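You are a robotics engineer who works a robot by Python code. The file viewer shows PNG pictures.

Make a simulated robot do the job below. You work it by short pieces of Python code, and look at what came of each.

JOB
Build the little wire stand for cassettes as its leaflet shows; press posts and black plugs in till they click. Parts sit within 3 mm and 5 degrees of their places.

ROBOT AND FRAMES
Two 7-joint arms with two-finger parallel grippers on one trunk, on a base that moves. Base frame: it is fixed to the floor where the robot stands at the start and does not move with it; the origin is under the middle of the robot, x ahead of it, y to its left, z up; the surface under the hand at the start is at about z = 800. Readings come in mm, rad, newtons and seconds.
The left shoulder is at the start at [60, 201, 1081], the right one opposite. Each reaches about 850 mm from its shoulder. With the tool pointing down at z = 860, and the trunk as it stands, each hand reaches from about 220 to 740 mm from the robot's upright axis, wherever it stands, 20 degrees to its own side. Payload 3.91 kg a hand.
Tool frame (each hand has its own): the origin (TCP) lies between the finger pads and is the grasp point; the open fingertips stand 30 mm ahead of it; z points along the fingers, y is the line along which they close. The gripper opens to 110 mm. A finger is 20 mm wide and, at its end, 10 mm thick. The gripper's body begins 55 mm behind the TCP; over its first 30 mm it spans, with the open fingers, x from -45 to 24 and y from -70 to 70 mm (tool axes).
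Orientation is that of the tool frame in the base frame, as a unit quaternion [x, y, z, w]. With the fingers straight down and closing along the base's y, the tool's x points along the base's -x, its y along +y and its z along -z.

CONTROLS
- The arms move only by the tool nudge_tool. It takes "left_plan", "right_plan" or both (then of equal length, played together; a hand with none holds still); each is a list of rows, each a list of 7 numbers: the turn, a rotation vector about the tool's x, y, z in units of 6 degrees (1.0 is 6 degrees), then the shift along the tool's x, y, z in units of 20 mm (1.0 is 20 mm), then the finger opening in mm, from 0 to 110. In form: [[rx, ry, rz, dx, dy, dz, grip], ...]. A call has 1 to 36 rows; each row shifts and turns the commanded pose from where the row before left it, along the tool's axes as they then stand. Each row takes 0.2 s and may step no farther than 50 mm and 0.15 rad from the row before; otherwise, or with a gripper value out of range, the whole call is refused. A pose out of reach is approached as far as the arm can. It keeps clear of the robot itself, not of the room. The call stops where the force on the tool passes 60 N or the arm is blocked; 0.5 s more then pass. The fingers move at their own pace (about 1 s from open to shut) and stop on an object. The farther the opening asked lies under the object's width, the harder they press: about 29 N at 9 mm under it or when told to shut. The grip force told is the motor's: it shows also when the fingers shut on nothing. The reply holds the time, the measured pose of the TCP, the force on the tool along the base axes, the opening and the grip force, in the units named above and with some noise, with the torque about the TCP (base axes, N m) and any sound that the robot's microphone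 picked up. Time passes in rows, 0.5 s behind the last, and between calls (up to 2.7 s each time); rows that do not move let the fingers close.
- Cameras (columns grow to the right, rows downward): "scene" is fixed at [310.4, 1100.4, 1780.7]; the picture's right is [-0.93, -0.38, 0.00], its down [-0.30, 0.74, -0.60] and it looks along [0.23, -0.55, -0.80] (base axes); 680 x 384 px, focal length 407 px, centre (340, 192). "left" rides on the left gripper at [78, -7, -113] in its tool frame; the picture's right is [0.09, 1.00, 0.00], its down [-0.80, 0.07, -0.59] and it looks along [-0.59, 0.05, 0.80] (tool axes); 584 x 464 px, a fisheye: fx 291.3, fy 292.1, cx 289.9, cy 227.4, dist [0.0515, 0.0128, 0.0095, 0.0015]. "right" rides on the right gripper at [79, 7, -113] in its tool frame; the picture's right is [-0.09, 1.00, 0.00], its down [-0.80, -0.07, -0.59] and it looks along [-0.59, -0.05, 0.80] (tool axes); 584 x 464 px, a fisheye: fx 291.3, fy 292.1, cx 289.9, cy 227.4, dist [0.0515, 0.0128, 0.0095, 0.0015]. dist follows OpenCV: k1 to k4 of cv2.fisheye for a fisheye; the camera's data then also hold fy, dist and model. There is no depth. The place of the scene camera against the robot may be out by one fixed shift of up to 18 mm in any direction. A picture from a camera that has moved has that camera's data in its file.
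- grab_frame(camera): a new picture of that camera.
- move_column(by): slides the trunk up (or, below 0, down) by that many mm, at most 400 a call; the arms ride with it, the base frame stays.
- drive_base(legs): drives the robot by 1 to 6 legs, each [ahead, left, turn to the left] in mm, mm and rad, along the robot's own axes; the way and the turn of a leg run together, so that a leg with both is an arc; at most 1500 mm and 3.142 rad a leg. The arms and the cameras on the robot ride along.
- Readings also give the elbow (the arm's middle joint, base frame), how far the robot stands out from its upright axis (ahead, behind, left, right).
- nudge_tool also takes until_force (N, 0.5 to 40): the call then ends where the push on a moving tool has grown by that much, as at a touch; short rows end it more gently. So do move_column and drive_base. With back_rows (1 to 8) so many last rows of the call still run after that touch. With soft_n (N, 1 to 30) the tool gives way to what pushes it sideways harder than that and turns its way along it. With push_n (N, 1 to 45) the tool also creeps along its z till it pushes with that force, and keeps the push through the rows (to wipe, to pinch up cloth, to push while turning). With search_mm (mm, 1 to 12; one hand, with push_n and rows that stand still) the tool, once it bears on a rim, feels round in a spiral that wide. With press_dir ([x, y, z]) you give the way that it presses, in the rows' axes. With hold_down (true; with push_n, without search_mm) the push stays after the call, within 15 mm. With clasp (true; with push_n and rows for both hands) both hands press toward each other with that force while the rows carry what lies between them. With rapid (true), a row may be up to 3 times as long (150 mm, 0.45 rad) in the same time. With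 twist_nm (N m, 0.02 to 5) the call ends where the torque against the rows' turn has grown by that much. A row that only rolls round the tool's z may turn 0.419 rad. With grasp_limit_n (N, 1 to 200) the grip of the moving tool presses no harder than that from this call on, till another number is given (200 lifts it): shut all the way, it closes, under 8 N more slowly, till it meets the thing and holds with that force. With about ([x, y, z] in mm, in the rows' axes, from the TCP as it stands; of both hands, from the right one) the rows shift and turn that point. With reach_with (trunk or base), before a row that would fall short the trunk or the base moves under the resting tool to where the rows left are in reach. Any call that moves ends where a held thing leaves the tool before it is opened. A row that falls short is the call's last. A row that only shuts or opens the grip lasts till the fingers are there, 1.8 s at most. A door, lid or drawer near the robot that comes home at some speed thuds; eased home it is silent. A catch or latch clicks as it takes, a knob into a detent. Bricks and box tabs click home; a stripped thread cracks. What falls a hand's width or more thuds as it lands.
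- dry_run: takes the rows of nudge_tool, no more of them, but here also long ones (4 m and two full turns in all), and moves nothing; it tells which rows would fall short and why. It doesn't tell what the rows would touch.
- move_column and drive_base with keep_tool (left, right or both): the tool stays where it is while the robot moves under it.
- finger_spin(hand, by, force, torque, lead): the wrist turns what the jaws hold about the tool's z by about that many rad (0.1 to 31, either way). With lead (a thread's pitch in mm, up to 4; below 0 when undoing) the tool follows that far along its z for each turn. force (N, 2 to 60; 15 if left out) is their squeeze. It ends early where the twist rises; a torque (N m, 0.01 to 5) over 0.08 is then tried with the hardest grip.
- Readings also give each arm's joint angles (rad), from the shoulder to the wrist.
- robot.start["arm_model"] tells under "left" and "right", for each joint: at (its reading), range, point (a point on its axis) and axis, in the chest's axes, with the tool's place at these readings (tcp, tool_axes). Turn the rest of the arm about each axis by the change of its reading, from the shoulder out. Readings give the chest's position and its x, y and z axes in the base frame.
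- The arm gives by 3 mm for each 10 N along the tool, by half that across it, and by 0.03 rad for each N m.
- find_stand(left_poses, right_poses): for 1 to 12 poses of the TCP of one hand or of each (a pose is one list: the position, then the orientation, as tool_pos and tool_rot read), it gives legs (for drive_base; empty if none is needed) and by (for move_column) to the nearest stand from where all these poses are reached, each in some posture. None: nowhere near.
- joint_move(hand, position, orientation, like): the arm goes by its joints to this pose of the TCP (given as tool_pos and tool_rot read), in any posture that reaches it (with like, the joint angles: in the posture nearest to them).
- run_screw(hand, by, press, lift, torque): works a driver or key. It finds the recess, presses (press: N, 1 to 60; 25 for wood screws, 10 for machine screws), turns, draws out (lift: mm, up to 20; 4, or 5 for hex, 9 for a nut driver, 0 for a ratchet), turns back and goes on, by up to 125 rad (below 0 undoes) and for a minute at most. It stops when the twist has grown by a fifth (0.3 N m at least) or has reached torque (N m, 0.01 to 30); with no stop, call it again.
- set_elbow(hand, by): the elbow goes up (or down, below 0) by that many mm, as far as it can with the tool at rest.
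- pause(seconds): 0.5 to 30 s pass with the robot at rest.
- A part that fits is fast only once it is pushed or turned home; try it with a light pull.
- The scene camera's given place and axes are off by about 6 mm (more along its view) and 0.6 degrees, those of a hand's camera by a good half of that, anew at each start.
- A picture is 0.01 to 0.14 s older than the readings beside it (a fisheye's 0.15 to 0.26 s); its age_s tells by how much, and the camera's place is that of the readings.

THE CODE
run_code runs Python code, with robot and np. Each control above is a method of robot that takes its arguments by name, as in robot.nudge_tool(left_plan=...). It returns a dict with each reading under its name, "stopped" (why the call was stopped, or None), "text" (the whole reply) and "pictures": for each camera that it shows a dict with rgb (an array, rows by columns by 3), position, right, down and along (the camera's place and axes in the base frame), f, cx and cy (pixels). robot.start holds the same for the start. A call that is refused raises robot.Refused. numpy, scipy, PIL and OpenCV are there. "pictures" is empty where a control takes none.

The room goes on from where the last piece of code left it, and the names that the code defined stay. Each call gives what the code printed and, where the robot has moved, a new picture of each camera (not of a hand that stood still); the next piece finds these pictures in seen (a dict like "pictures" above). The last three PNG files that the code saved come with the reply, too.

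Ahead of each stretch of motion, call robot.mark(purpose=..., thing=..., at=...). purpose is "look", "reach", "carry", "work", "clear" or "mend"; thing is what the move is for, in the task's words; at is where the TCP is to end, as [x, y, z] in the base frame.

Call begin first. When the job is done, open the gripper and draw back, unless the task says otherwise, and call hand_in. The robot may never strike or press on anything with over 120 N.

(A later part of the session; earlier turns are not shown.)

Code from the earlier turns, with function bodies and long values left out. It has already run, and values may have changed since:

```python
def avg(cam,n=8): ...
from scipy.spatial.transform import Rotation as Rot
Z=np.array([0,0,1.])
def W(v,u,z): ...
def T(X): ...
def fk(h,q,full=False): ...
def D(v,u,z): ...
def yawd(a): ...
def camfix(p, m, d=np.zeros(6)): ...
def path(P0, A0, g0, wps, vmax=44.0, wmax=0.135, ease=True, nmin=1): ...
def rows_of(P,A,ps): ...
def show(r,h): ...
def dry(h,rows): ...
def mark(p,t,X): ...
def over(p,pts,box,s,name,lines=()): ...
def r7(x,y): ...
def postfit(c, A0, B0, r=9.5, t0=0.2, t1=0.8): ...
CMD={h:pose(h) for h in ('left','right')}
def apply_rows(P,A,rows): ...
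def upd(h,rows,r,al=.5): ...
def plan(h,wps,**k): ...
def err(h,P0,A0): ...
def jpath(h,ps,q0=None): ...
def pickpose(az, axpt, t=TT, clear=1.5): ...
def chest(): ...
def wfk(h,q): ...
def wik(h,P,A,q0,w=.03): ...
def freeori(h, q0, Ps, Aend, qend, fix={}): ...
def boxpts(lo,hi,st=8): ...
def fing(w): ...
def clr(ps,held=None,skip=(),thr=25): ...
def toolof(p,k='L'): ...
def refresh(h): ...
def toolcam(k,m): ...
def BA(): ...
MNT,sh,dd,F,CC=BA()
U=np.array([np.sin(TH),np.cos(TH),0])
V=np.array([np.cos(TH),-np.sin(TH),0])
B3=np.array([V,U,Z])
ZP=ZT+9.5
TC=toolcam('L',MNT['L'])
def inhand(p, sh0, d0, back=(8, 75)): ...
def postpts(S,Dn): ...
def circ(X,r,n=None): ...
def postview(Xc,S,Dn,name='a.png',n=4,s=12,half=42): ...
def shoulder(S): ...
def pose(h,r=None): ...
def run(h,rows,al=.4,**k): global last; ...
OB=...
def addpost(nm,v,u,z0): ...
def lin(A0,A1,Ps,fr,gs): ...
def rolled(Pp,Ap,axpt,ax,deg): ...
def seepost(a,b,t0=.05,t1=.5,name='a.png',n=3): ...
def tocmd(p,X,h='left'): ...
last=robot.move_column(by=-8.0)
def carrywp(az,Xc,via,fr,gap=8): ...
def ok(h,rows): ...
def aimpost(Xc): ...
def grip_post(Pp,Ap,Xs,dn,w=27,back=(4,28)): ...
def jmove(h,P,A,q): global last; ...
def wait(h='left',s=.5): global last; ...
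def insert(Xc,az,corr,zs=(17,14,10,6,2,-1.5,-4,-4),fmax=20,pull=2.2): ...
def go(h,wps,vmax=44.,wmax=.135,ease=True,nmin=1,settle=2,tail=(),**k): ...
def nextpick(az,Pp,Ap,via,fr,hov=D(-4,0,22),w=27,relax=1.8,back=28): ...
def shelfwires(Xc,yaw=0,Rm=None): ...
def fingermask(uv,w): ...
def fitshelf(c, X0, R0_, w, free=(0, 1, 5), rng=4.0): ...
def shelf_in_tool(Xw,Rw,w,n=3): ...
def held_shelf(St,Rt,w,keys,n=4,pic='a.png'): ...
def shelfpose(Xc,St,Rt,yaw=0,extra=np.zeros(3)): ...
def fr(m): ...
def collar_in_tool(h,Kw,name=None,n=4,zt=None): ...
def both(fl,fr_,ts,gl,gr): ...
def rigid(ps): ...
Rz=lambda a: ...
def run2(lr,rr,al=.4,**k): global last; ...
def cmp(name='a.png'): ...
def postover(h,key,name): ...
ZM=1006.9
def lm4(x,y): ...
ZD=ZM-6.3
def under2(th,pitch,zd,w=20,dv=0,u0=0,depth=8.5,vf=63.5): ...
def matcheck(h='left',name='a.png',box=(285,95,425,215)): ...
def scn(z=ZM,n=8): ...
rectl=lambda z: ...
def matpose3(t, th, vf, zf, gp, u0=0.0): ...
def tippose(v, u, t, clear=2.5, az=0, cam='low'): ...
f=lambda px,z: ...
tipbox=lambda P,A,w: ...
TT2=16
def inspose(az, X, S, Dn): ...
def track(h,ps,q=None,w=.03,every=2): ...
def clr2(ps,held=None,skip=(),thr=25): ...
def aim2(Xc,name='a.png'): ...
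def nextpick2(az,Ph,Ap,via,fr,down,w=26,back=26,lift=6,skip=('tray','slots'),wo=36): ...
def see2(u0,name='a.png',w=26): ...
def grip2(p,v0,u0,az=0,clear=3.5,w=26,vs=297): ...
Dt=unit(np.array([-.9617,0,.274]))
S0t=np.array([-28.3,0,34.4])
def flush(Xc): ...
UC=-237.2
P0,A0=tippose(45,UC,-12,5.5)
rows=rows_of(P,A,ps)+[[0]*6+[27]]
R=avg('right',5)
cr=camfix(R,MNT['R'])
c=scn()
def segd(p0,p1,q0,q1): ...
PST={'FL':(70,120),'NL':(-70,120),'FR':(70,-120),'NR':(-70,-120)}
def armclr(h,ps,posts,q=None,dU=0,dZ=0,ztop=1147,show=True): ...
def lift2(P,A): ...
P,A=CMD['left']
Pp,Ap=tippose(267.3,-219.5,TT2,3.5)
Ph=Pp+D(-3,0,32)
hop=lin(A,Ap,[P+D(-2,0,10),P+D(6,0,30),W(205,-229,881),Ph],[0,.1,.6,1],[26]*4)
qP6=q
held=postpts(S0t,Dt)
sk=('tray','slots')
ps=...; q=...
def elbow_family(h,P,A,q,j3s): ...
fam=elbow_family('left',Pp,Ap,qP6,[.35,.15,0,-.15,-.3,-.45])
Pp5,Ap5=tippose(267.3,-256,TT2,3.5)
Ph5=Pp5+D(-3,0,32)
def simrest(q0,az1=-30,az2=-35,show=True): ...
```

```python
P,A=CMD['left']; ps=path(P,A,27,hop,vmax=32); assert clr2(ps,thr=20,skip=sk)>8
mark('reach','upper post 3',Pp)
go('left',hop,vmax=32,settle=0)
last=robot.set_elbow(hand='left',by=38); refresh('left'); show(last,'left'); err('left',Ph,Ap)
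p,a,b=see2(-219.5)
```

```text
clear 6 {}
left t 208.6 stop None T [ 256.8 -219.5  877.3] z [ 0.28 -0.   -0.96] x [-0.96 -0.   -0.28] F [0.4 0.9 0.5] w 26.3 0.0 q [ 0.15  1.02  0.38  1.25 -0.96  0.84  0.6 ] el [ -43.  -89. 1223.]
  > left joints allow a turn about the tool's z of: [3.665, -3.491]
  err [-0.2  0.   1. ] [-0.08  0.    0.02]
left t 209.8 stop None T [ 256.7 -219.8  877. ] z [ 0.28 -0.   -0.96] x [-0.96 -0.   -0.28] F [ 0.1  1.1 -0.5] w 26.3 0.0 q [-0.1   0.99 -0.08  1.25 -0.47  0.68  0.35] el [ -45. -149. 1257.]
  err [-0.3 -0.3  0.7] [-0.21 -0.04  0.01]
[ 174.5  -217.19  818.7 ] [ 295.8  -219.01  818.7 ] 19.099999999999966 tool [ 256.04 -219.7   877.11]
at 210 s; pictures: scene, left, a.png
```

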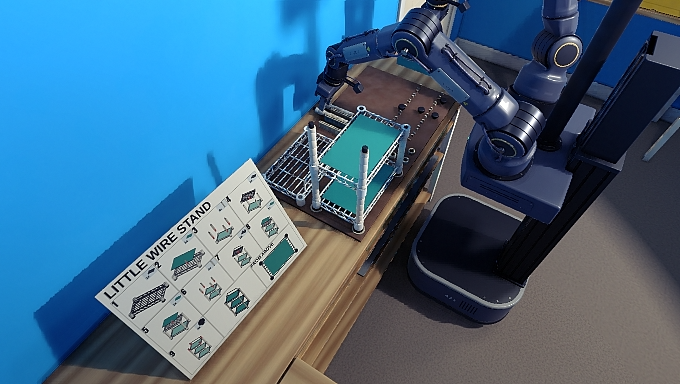

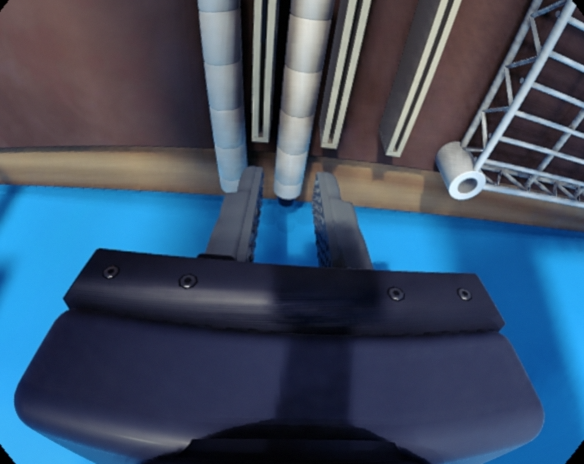

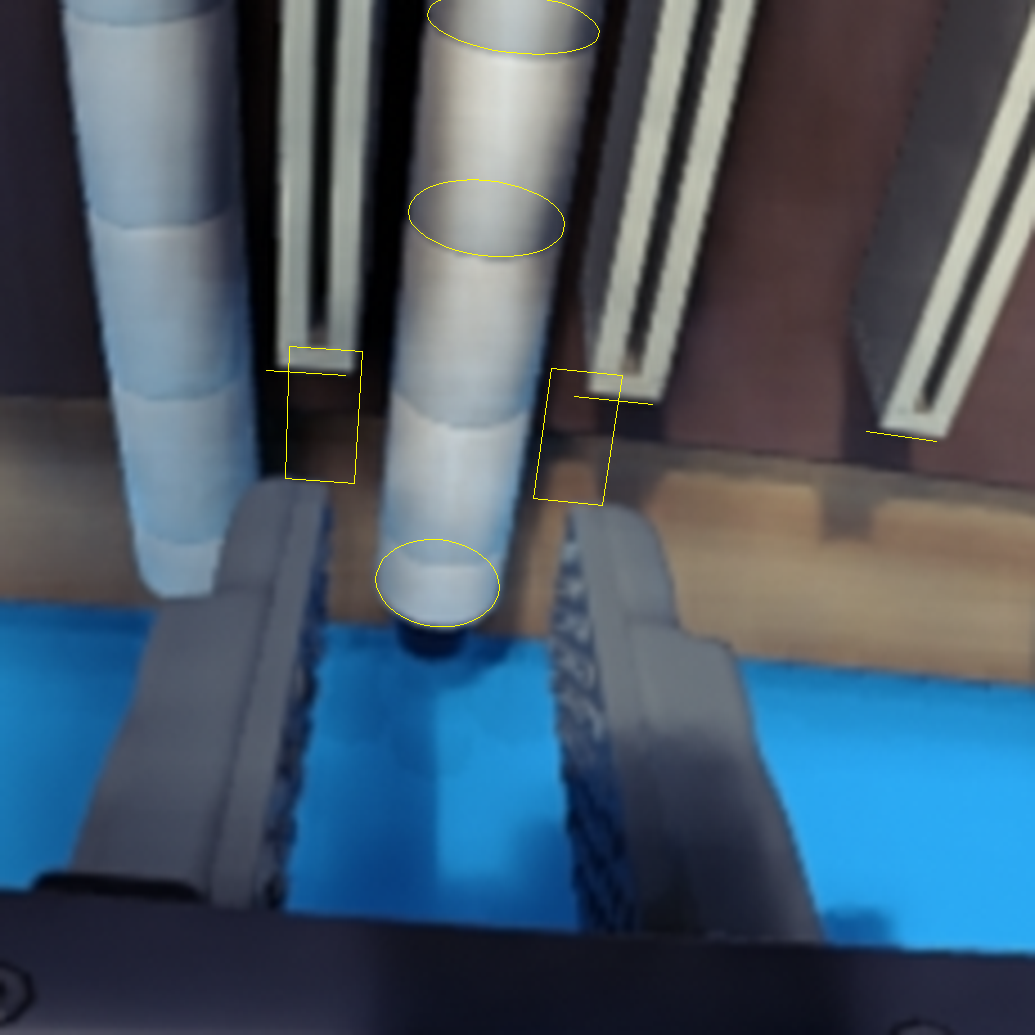

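```python
S0t,Dt=grip2(p,266.8,-218.3,az=-.6,vs=296)
Xc=W(70,-120,ZM); AZ=-30
P,A=CMD['left']; held=postpts(S0t,Dt)
Pi,Ai=inspose(AZ,Xc+Z*22,S0t,Dt)
wp=lift2(P,A)+lin(A,Ai,[W(228,-212,960),W(170,-185,1062),W(100,-140,1095),Pi+Z*16],[.06,.33,.7,1],[0]*4)+[(Pi,Ai,0)]
ps=path(P,A,0,wp); m=clr2(ps[1:],held=held,thr=35,skip=sk); q=armclr('left',ps,['FL','NL']); dry('left',rows_of(P,A,ps))
```

```text
left t 212.1 stop None T [ 260.7 -218.4  844.9] z [ 0.28 -0.01 -0.96] x [-0.96  0.01 -0.28] F [ 0.4 -0.3  1. ] w 17.6 29.5 q [-0.07  1.06 -0.08  1.23 -0.48  0.63  0.34] el [ -33. -154. 1238.]
  > left joints allow a turn about the tool's z of: [3.665, -3.491]
  err [ 1.2 -0.3  0.6] [-0.13 -0.06  0.06]
shoulder [-28.   -0.1  35.1] dir [-0.96  0.    0.28] shift 0.9 width 19.2 n 10
[-27.09   0.4   34.89]
clear 23 {('held', 'wall'): (26.5, 0), ('held', 'cFR'): (7.9, 22), ('held', 'shelf2'): (8.0, 22), ('body', 'shelf2'): (30.5, 22), ('body', 'cNR'): (33.5, 22)}
arm {} q end [0.65 0.12 0.   2.26 1.62 0.91 0.52] el [-294.  -52. 1380.] ik err 0.0 j2min 0.07 j4max 2.26 j6max 0.95
dry 24 every row is in reach
at 212 s; pictures: scene, left, a.png
```

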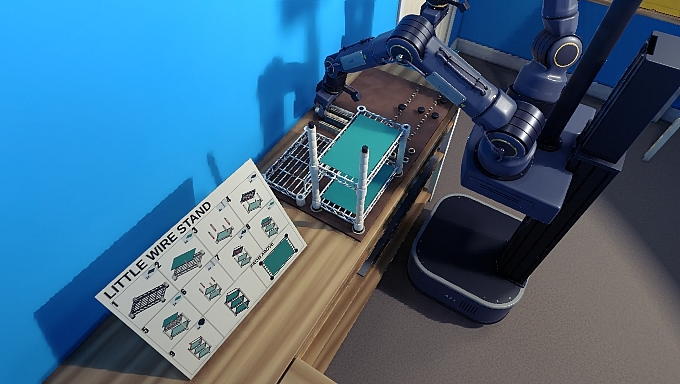

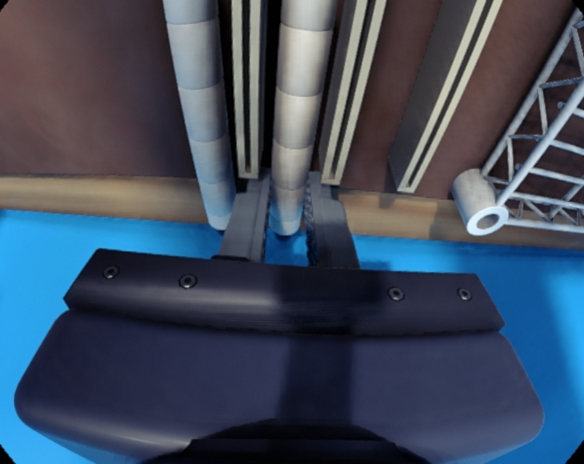

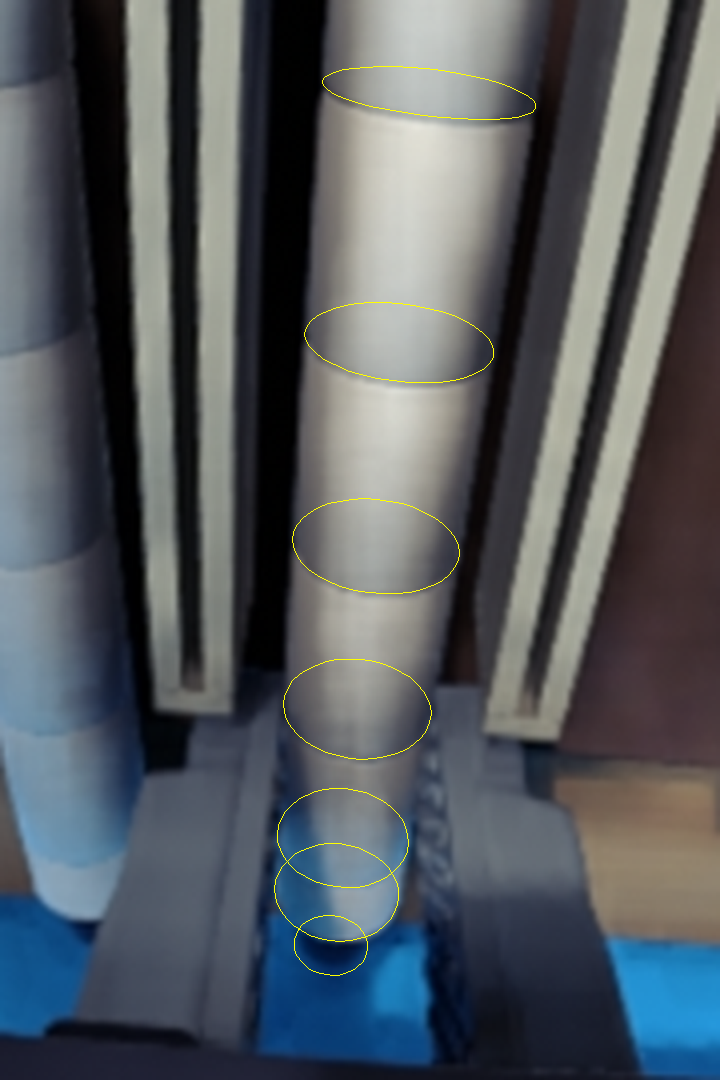

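```python
mark('carry','upper post 3',Pi)
go('left',wp); p=aim2(Xc)
```

```text
left t 217.5 stop None T [  47.  -106.3 1065.3] z [ 0.83 -0.48 -0.28] x [ 0.24 -0.14  0.96] F [-0.3 -0.7  0.2] w 17.6 29.3 q [0.66 0.12 0.01 2.27 1.62 0.9  0.52] el [-296.  -54. 1381.]
  > left joints allow a turn about the tool's z of: [3.491, -2.443]
  err [-0.4  0.8 -0.2] [0.25 0.02 0.04]
shoulder [-28.    0.   35.1] dir [-0.96  0.    0.28] shift -0.0 width 19.1 n 11
shoulder [  69.7 -119.2 1029.7] axis [-0.    0.01 -1.  ]
(70, -120) [-0.  -1.2  0. ] 1.43
[(array([ 2.9, -4.7]), np.float64(0.82)), (array([ 3. , -3.7]), np.float64(0.76)), (array([-2.1,  1.4]), np.float64(0.76)), (array([-7.3, -3.2]), np.float64(0.41))]
numpy/_core/fromnumeric.py:3860: RuntimeWarning: Mean of empty slice.
  return _methods._mean(a, axis=axis, dtype=dtype,
numpy/_core/_methods.py:144: RuntimeWarning: invalid value encountered in scalar divide
  ret = ret.dtype.type(ret / rcount)
Traceback (most recent call last):
  File "code129", line 2, in <module>
    go('left',wp); p=aim2(Xc)
                     ~~~~^^^^
  File "code111", line 26, in aim2
    cs=scn(); uv=proj(cs,Xc+Z*30).round().astype(int)
  File "code97", line 8, in scn
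    print([(o[0][:2].round(1),round(o[1],2)) for o in ob]); d=np.mean([o[0] for o in ob if o[1]>1.3],0); c['position']=c['position']-B3.T@d
                                                                                                                                     ~~~~^~
ValueError: matmul: Input operand 1 does not have enough dimensions (has 0, gufunc core with signature (n?,k),(k,m?)->(n?,m?) requires 1)
at 217 s; pictures: scene, left, a.png
```

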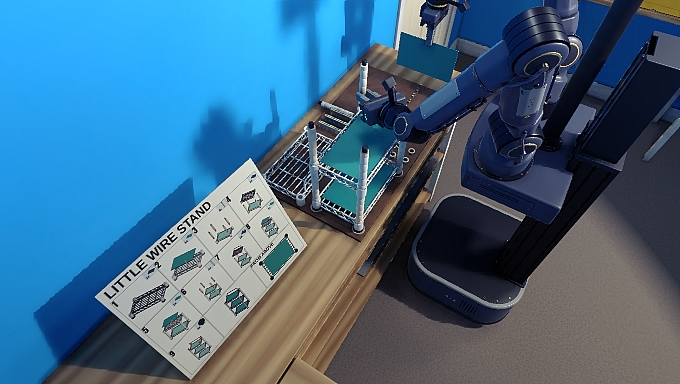

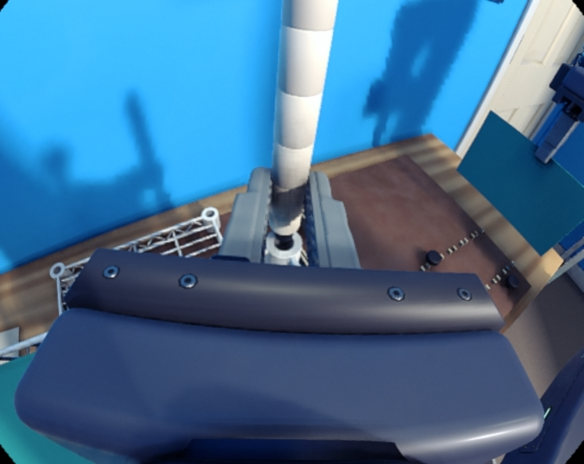

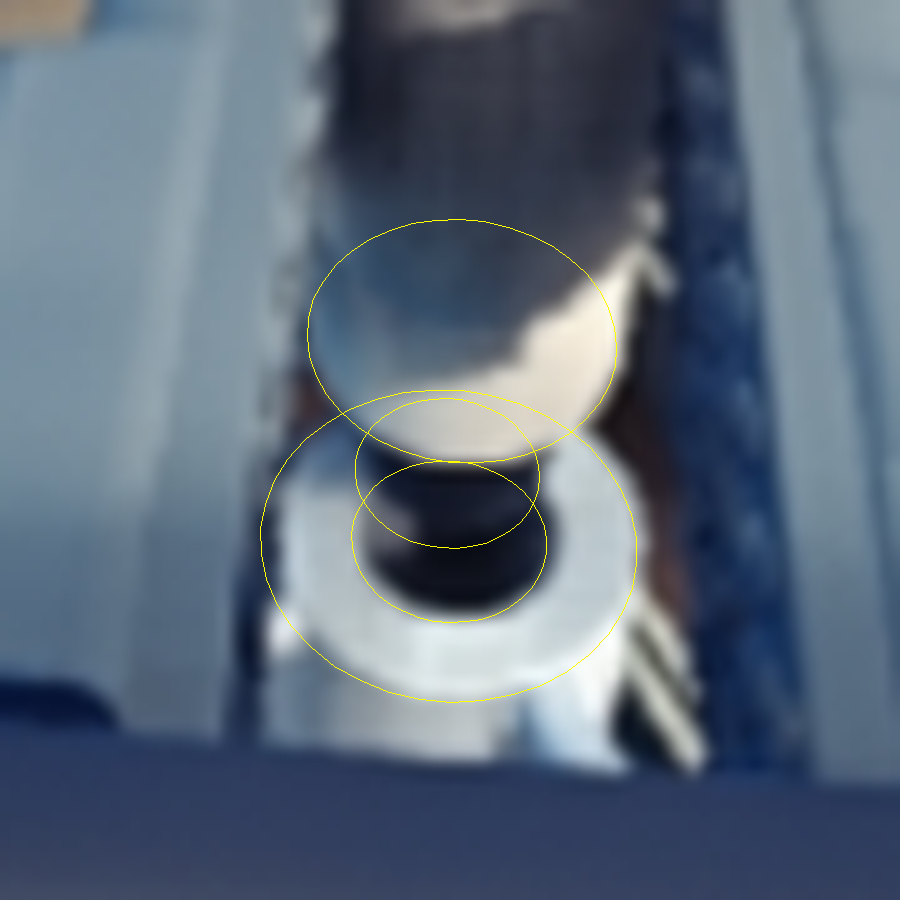

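```python
def scn(z=None,n=8):
    S=avg('scene',n); c=camfix(S,MNT['S']); c['position']=c['position']-B3.T@np.array([-1.6,1.3,0]); return c
r=insert(Xc,AZ,D(.1,-1.4,0),pull=3.2); print(r.get('left_mean force'),r['left_wrist_torque']); flush(Xc)
```

```text
left t 219.9 stop None T [  46.9 -106.5 1045.3] z [ 0.83 -0.48 -0.28] x [ 0.24 -0.14  0.96] F [-0.1  4.3 -4.6] w 17.6 28.9 q [0.67 0.18 0.   2.28 1.67 0.92 0.42] el [-278.  -38. 1372.]
  > left joints allow a turn about the tool's z of: [3.316, -2.443]
  > heard: snap
shoulder - collar [-0.45  0.59  1.84]
[-0.03, 3.18, -3.96] [-0.07, -0.09, 0.04]
at 220 s; pictures: scene, left, a.png
```

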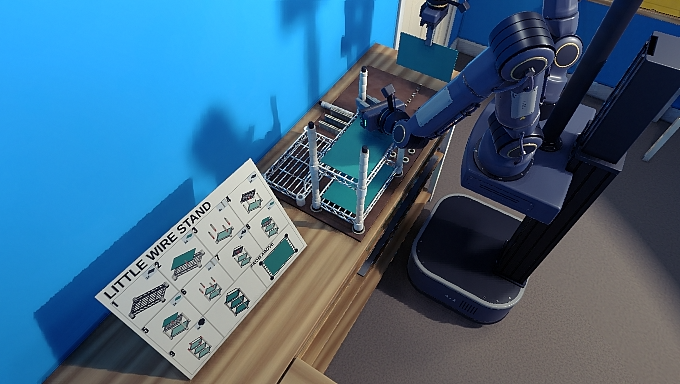

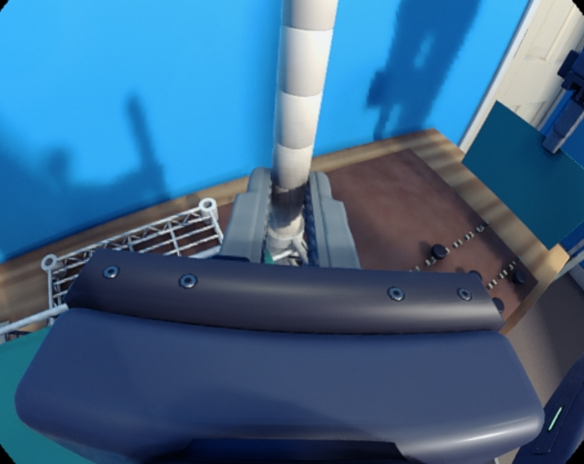

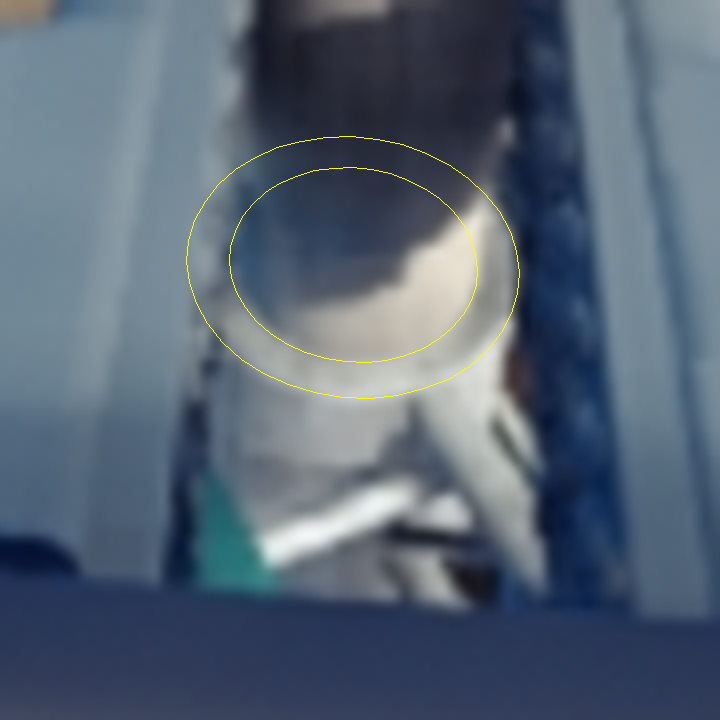

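```python
addpost('FR2',70,-120,ZM)
def rollv(P,A,X,deg):
    R_=Rot.from_rotvec(V*np.radians(deg)).as_matrix(); return X+R_@(P-X),R_@A
for deg in (0,6):
  Pp,Ap=tippose(266.8,-254.5,TT2,3.5+deg*.25); Pp,Ap=rollv(Pp,Ap,W(266.8,-254.5,ZP),deg); Ph=Pp+D(-3,0,32); print(deg,B3@Ap[:,2])
  for via,fr in [([W(-5,-150,1075),W(0,-230,1100),W(90,-285,1090),W(190,-275,1010),W(240,-258,930)],[.03,.25,.6,.88,.98]),([W(0,-160,1075),W(25,-250,1105),W(120,-290,1095),W(200,-275,1010),W(240,-260,930)],[.03,.2,.5,.82,.97])]:
    rows,ps,m=nextpick2(AZ,Ph,Ap,via,fr,down=4.7); print(len(rows),m); q=armclr('left',ps+[(Pp,Ap,26)],['FL','NL','FR'])
```

```text
0 [ 0.28 -0.   -0.96]
clear 24 {('fing', 'FR2'): (17.3, 0), ('body', 'FR2'): (22.4, 14)}
31 17.3
arm {('fore', 'FR'): (14, 25), ('fore2', 'FR'): (17, 25)} q end [-0.05  1.09  0.08  1.21 -0.71  0.7   0.55] el [ -27. -150. 1224.] ik err 0.0 j2min -0.13 j4max 2.45 j6max 0.98
clear 23 {('fing', 'FR2'): (14.2, 0), ('body', 'FR2'): (16.5, 6)}
30 14.2
arm {('wr', 'FR'): (33, 10), ('fore', 'FR'): (28, 24), ('fore2', 'FR'): (31, 24)} q end [-0.12  1.09 -0.05  1.21 -0.54  0.66  0.46] el [ -29. -170. 1232.] ik err 0.0 j2min -0.09 j4max 2.46 j6max 0.98
6 [ 0.28  0.1  -0.96]
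clear 24 {('fing', 'FR2'): (17.7, 0)}
31 17.7
arm {('fore', 'FR'): (28, 25), ('fore2', 'FR'): (31, 25)} q end [-0.08  1.12  0.09  1.19 -0.85  0.77  0.66] el [ -25. -163. 1222.] ik err 0.0 j2min -0.13 j4max 2.45 j6max 0.98
clear 24 {('fing', 'FR2'): (13.7, 0), ('body', 'FR2'): (17.5, 6)}
31 13.7
arm {('wr', 'FR'): (38, 10), ('fore', 'FR'): (44, 25)} q end [-0.16  1.11 -0.05  1.19 -0.68  0.72  0.58] el [ -28. -185. 1230.] ik err 0.0 j2min -0.09 j4max 2.46 j6max 0.98
at 220 s; pictures: scene
```

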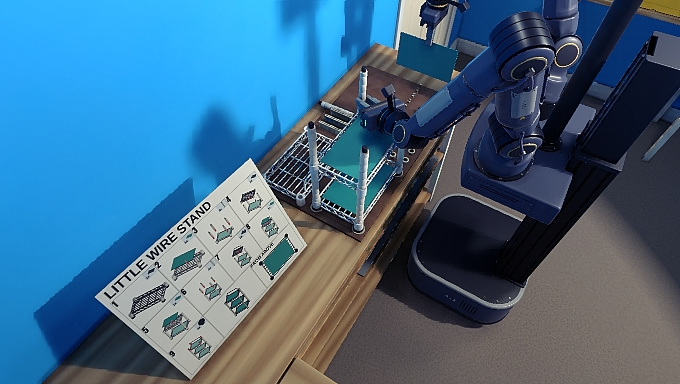

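```python
OB['rhand']=([-70,-600,870],[150,-445,1400])
ROLL=4
Pp,Ap=tippose(266.8,-254.5,TT2,4.3); Pp,Ap=rollv(Pp,Ap,W(266.8,-254.5,ZP),ROLL); Ph=Pp+D(-3,0,32)
rows,ps,m=nextpick2(AZ,Ph,Ap,[W(-5,-158,1075),W(15,-250,1105),W(115,-292,1095),W(200,-277,1010),W(240,-262,930)],[.03,.2,.5,.82,.97],down=4.7); print(len(rows),m); q=armclr('left',ps+[(Pp,Ap,26)],['FL','NL','FR'])
assert m>14
mark('reach','upper post 4',Pp)
run('left',rows); err('left',Ph,Ap); p,a,b=see2(-254.5)
c=scn(); over(c,[],(285,50,425,215),6,'b.png',[circ(W(70,120,ZM+126),9.5),circ(W(-70,120,ZM+126),9.5),circ(W(70,-120,ZM+126),9.5),rectl(ZD+2)])
```

```text
clear 24 {('fing', 'FR2'): (16.8, 0)}
31 16.8
arm {('wr', 'FR'): (41, 11), ('fore', 'FR'): (37, 25), ('fore2', 'FR'): (40, 25)} q end [-0.14  1.11 -0.04  1.2  -0.66  0.7   0.55] el [ -28. -177. 1230.] ik err 0.0 j2min -0.12 j4max 2.47 j6max 0.98
left t 226.8 stop None T [ 256.3 -257.4  877.8] z [ 0.28  0.07 -0.96] x [-0.96  0.02 -0.28] F [-0.6  1.   0. ] w 26.6 0.1 q [-0.12  1.03  0.05  1.23 -0.73  0.77  0.59] el [ -39. -163. 1247.]
  > left joints allow a turn about the tool's z of: [3.665, -3.316]
  err [ 0.  -1.1  0.7] [ 0.1  -0.43  0.  ]
[ 175.5  -259.99  818.7 ] [ 297.2  -257.95  818.7 ] 18.999999999999964 tool [ 255.65 -257.22  878.14]
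at 227 s; pictures: scene, left, a.png, b.png
```

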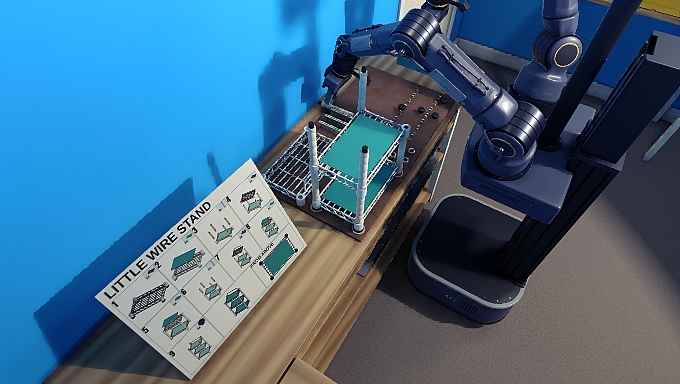

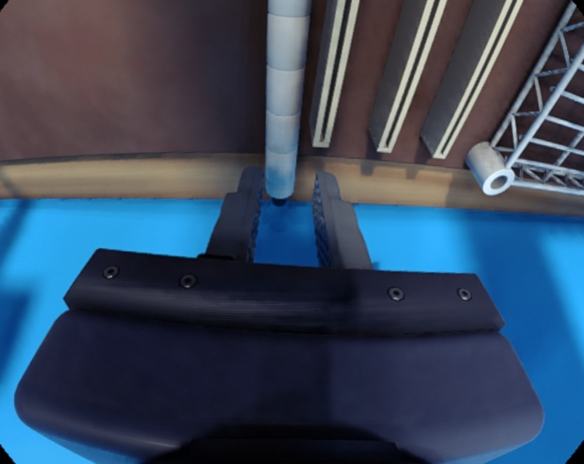

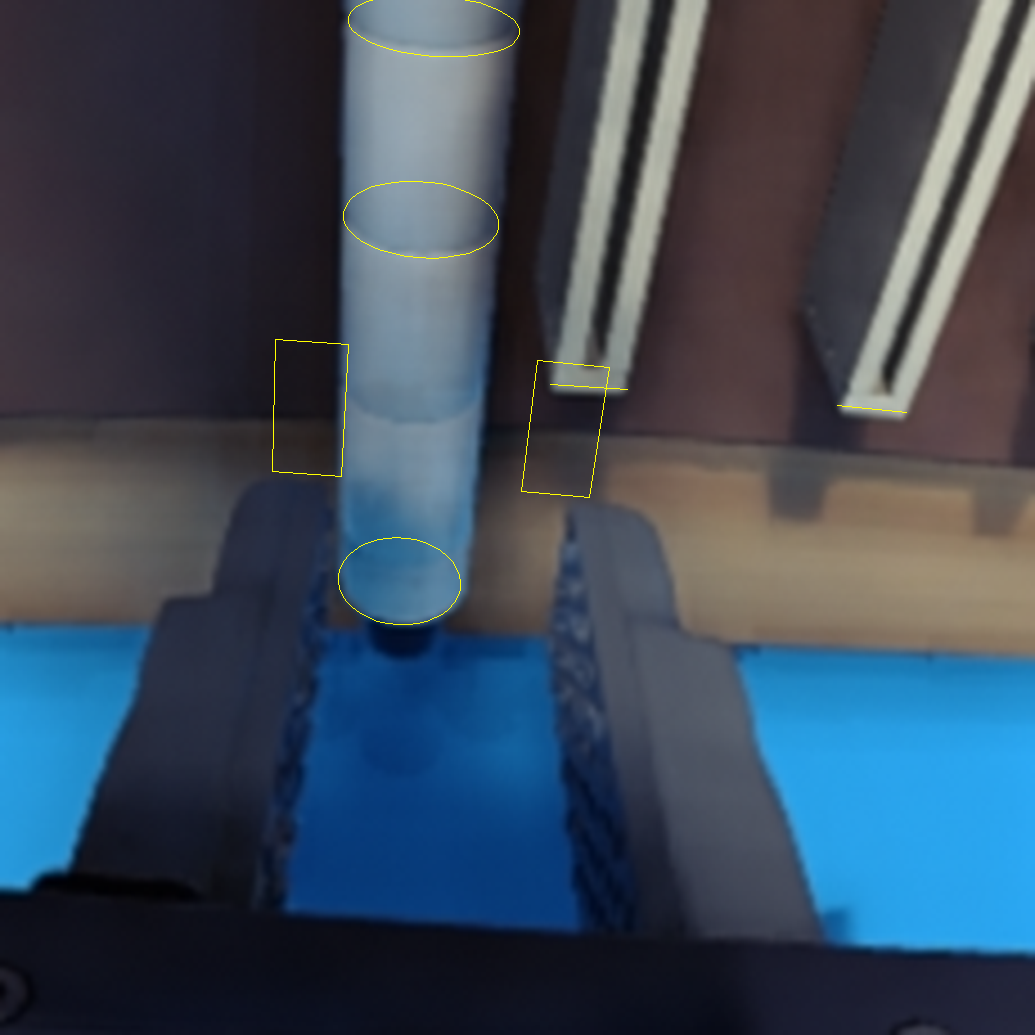

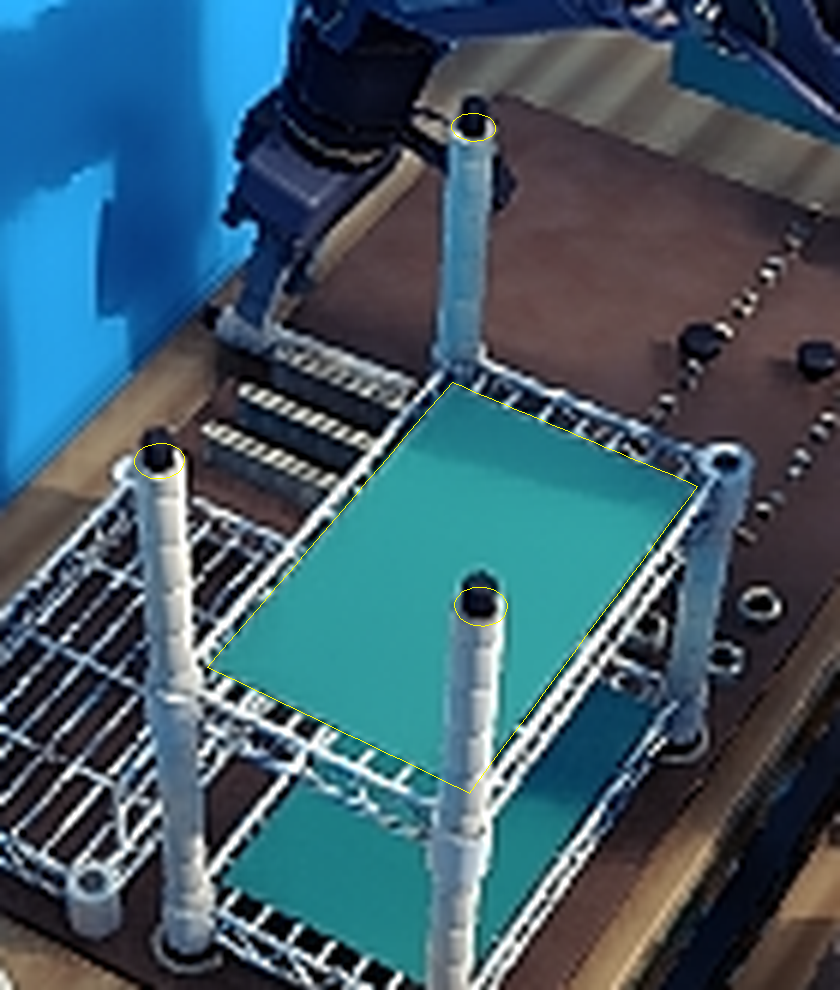

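```python
def grip2(p,v0,u0,az=0,clear=3.5,w=26,vs=297,roll=0):
    u_=T(tocmd(p,W(v0,u0,ZP)))[1]
    Pp,Ap=tippose(v0,u_,TT2,clear,az=az); Pp,Ap=rollv(Pp,Ap,W(v0,u_,ZP),roll); P,A=CMD['left']
    ps=path(P,A,w,[(Pp+D(0,-1,20),Ap,w),(Pp,Ap,w)],vmax=12); armclr('left',ps,['FR'])
    rows=rows_of(P,A,ps)+[[0]*6+[w]]+[[0]*7]*2; ok('left',rows)
    r=run('left',rows); err('left',Pp,Ap)
    Lc=avg('left',5); P,A=pose('left'); P=(P+CMD['left'][0])/2
    Xs=W(vs,u_+(vs-v0)*np.tan(np.radians(az)),ZP); S,Dn=inhand(Lc,A.T@(Xs-P),A.T@yawd(az),back=(48,100)); print(A.T@(Xs-P))
    c=dict(TC); c['rgb']=Lc['rgb']; over(c,[],(200,0,380,270),4,'a.png',[circ(S-Dn*k,9.5,Dn) for k in (0,12.6,37.8,63,88.2,113.4)]+[circ(S+Dn*14,6,Dn)])
    return S,Dn
S0t,Dt=grip2(p,267,-258.3,az=.9,vs=296.5,clear=4,roll=ROLL)
Xc=W(-70,-120,ZM); P,A=CMD['left']; held=postpts(S0t,Dt)
for AZ in (-35,-45,-55):
  Pi,Ai=inspose(AZ,Xc+Z*22,S0t,Dt)
  wp=lift2(P,A)+lin(A,Ai,[W(220,-268,960),W(130,-280,1070),W(10,-250,1105),W(-75,-168,1100),Pi+Z*16],[.03,.18,.48,.8,1],[0]*5)+[(Pi,Ai,0)]
  ps=path(P,A,0,wp); m=clr2(ps[1:],held=held,thr=35,skip=sk); q=armclr('left',ps+[(Pi-Z*26,Ai,0)],['FL','NL','FR']); dry('left',rows_of(P,A,ps+[(Pi-Z*26,Ai,0)]))
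```

```text
arm {('fore', 'FR'): (33, 3), ('fore2', 'FR'): (36, 3)} q end [-0.11  1.11  0.03  1.19 -0.74  0.73  0.62] el [ -26. -170. 1226.] ik err 0.0 j2min 1.06 j4max 1.21 j6max 0.77
left t 228.8 stop None T [ 260.9 -260.   844.2] z [ 0.28  0.07 -0.96] x [-0.96  0.01 -0.28] F [ 0.6  0.7 -0.6] w 17.3 28.6 q [-0.12  1.11  0.02  1.2  -0.74  0.73  0.62] el [ -29. -170. 1226.]
  > left joints allow a turn about the tool's z of: [3.84, -3.316]
  err [ 1.3 -0.2 -0.5] [ 0.2  -0.21 -0.05]
shoulder [-27.    0.2  34.7] dir [-0.96  0.01  0.28] shift -0.4 width 19.1 n 15
[-27.42   0.11  34.81]
clear 24 {('held', 'wall'): (28.5, 0), ('body', 'FR2'): (33.1, 7), ('held', 'shelf2'): (8.0, 23), ('held', 'cNR'): (7.9, 23)}
arm {('fore', 'FR'): (38, 0), ('fore2', 'FR'): (41, 0)} q end [ 0.48  0.02 -0.7   2.48  1.21  1.27  0.35] el [-322.  -71. 1390.] ik err 0.0 j2min -0.32 j4max 2.48 j6max 1.27
dry 26 every row is in reach
clear 23 {('held', 'wall'): (28.8, 0), ('body', 'FR2'): (32.4, 7), ('held', 'shelf2'): (8.0, 22), ('held', 'cNR'): (7.9, 22), ('body', 'shelf2'): (32.9, 22)}
arm {('fore', 'FR'): (38, 0), ('fore2', 'FR'): (41, 0)} q end [ 0.57  0.09 -0.57  2.36  1.09  1.36  0.39] el [-301.  -59. 1384.] ik err 0.0 j2min -0.23 j4max 2.36 j6max 1.36
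dry 25 every row is in reach
clear 22 {('held', 'wall'): (29.1, 0), ('body', 'FR2'): (30.7, 8), ('held', 'shelf2'): (8.0, 21), ('held', 'cNR'): (7.9, 21), ('body', 'shelf2'): (30.5, 21)}
arm {('fore', 'FR'): (38, 0), ('fore2', 'FR'): (41, 0)} q end [ 0.63  0.16 -0.46  2.24  0.98  1.44  0.43] el [-284.  -46. 1376.] ik err 0.0 j2min -0.15 j4max 2.24 j6max 1.46
dry 24 every row is in reach
at 229 s; pictures: scene, left, a.png
```

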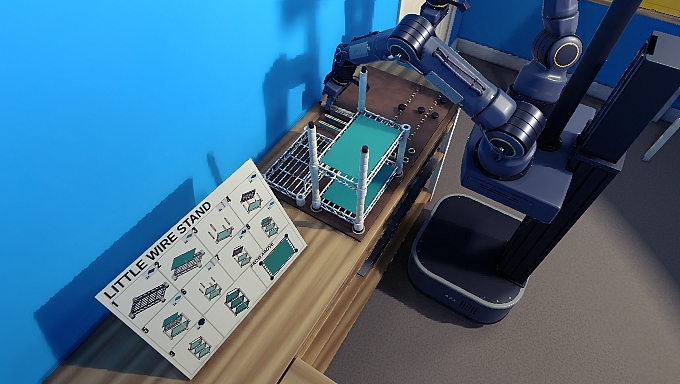

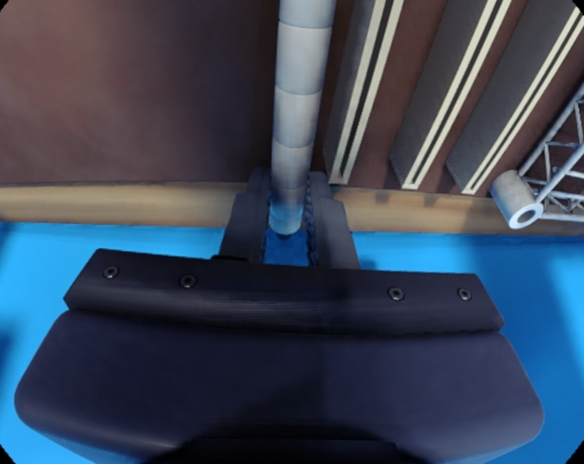

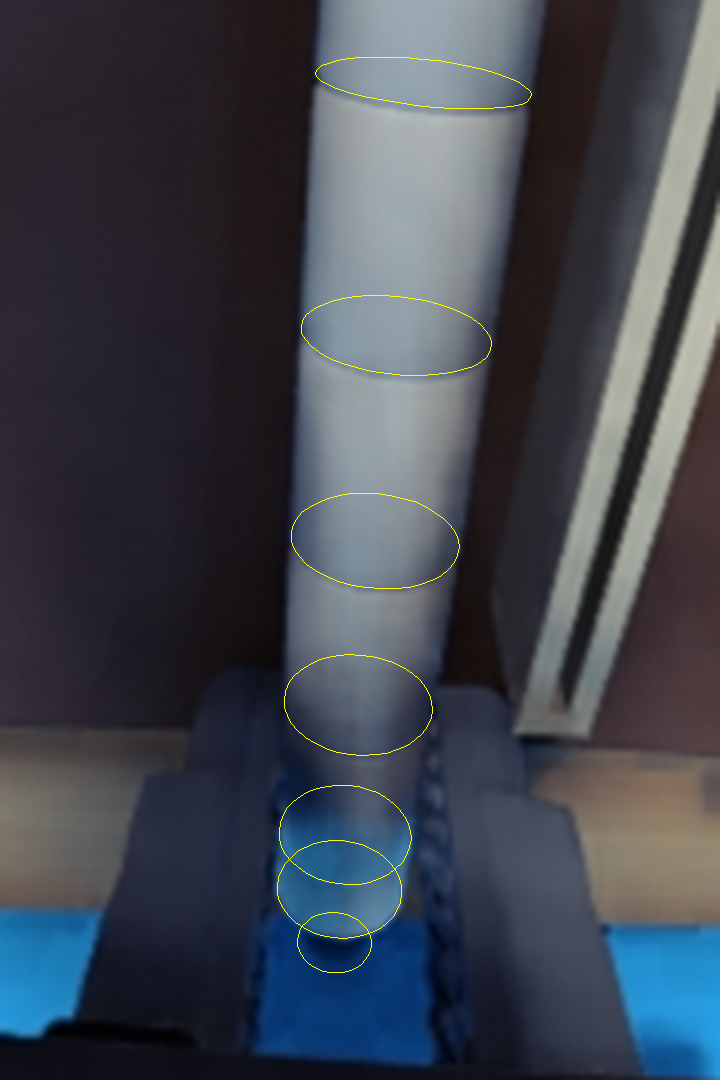

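```python
AZ=-52
Pi,Ai=inspose(AZ,Xc+Z*22,S0t,Dt)
wp=lift2(P,A)+lin(A,Ai,[W(220,-268,960),W(130,-280,1070),W(10,-250,1105),W(-72,-168,1100),Pi+Z*16],[.03,.18,.48,.8,1],[0]*5)+[(Pi,Ai,0)]
ps=path(P,A,0,wp); assert clr2(ps[1:],held=held,thr=35,skip=sk)>6; q=armclr('left',ps,['FL','NL','FR'])
mark('carry','upper post 4',Pi)
go('left',wp); p=aim2(Xc)
```

```text
clear 22 {('held', 'wall'): (29.3, 0), ('body', 'FR2'): (30.4, 7), ('held', 'shelf2'): (8.0, 21), ('held', 'cNR'): (7.9, 21), ('body', 'shelf2'): (30.5, 21)}
arm {('fore', 'FR'): (38, 0), ('fore2', 'FR'): (41, 0)} q end [ 0.59  0.04 -0.48  2.27  0.99  1.42  0.54] el [-316.  -67. 1388.] ik err 0.0 j2min -0.16 j4max 2.27 j6max 1.42
left t 234.2 stop None T [ -84.1  -99.2 1065.8] z [ 0.59 -0.76 -0.28] x [ 0.17 -0.23  0.96] F [-0.4 -0.2  0.7] w 17.2 28.7 q [ 0.58  0.04 -0.48  2.26  0.98  1.42  0.54] el [-320.  -65. 1388.]
  > left joints allow a turn about the tool's z of: [3.491, -2.443]
  err [1.8 0.6 1.2] [ 0.06  0.04 -0.3 ]
shoulder [-26.8  -0.7  34.6] dir [-0.96 -0.01  0.28] shift -0.2 width 19.2 n 15
shoulder [ -68.2 -119.5 1030.7] axis [-0.  0. -1.]
(70, -120) [-2.7 -2.8  0. ] 0.3
(-70, -120) [ 1.6 -1.6  0. ] 1.12
at 234 s; pictures: scene, left, a.png, b.png
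```

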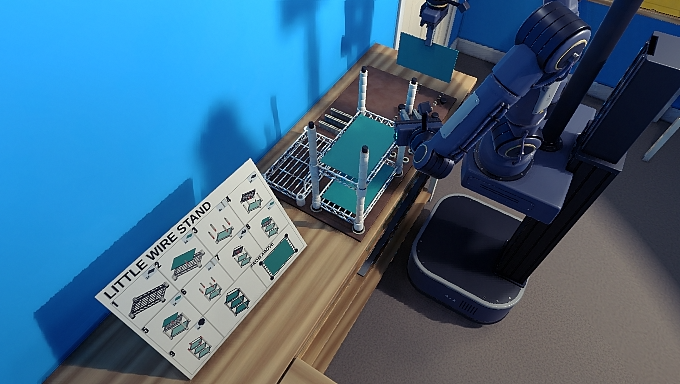

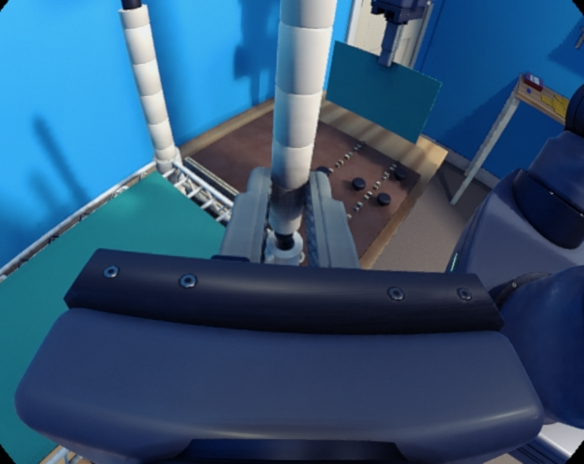

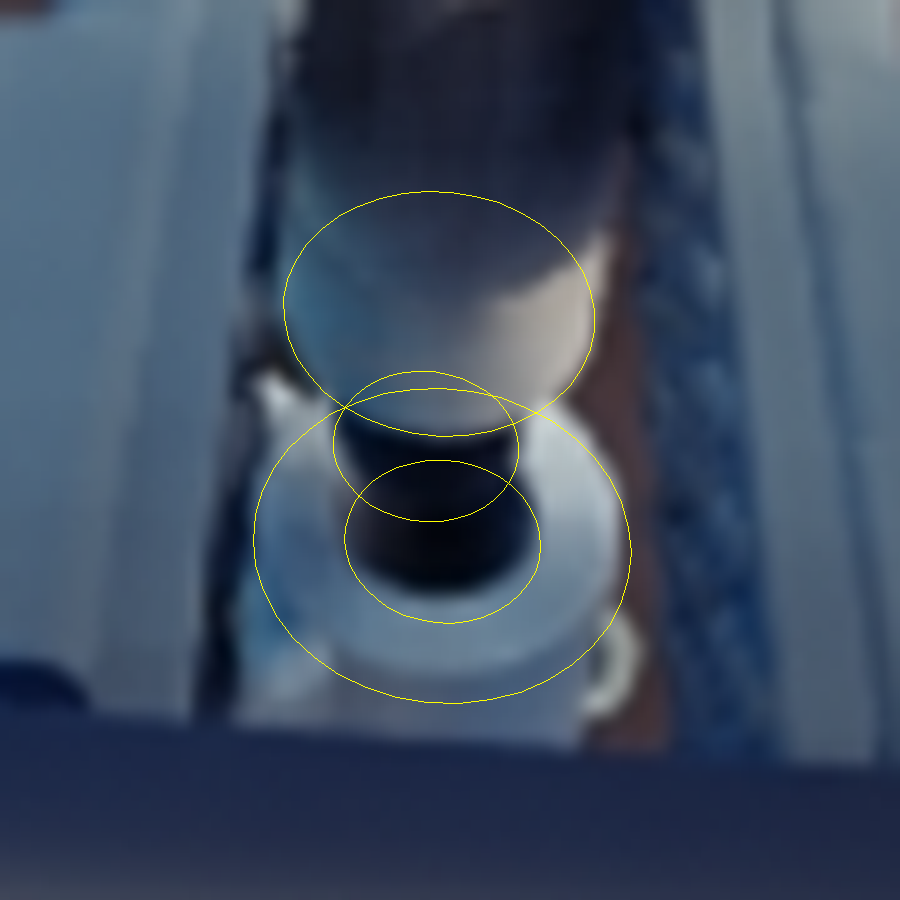

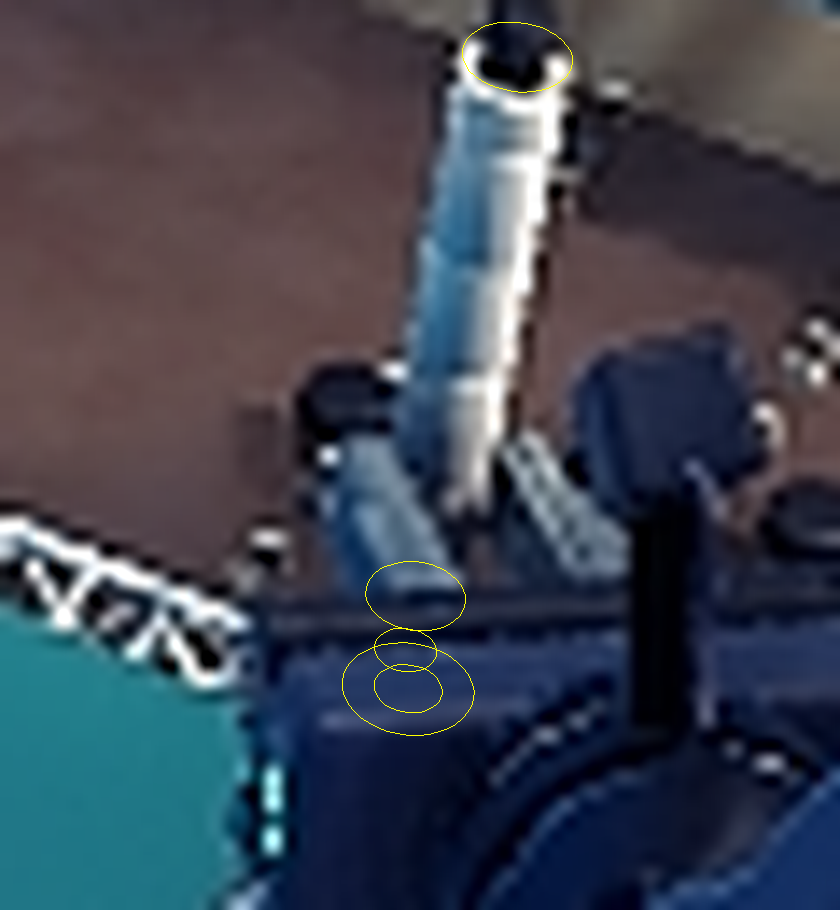

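```python
r=insert(Xc,AZ,D(-.8,-1.0,0),pull=3.0); print(r.get('left_mean force'),r['left_wrist_torque']); flush(Xc)
```

```text
left t 236.7 stop None T [ -85.7  -99.2 1045. ] z [ 0.6  -0.75 -0.28] x [ 0.17 -0.22  0.96] F [ 0.4  0.3 -3.4] w 17.2 28.5 q [ 0.6   0.11 -0.5   2.28  1.01  1.41  0.46] el [-298.  -55. 1381.]
  > left joints allow a turn about the tool's z of: [3.491, -2.443]
  > heard: snap
shoulder - collar [0.06 0.45 2.42]
[-0.06, -0.02, -3.56] [-0.17, 0.19, 0.04]
at 237 s; pictures: scene, left, a.png
```

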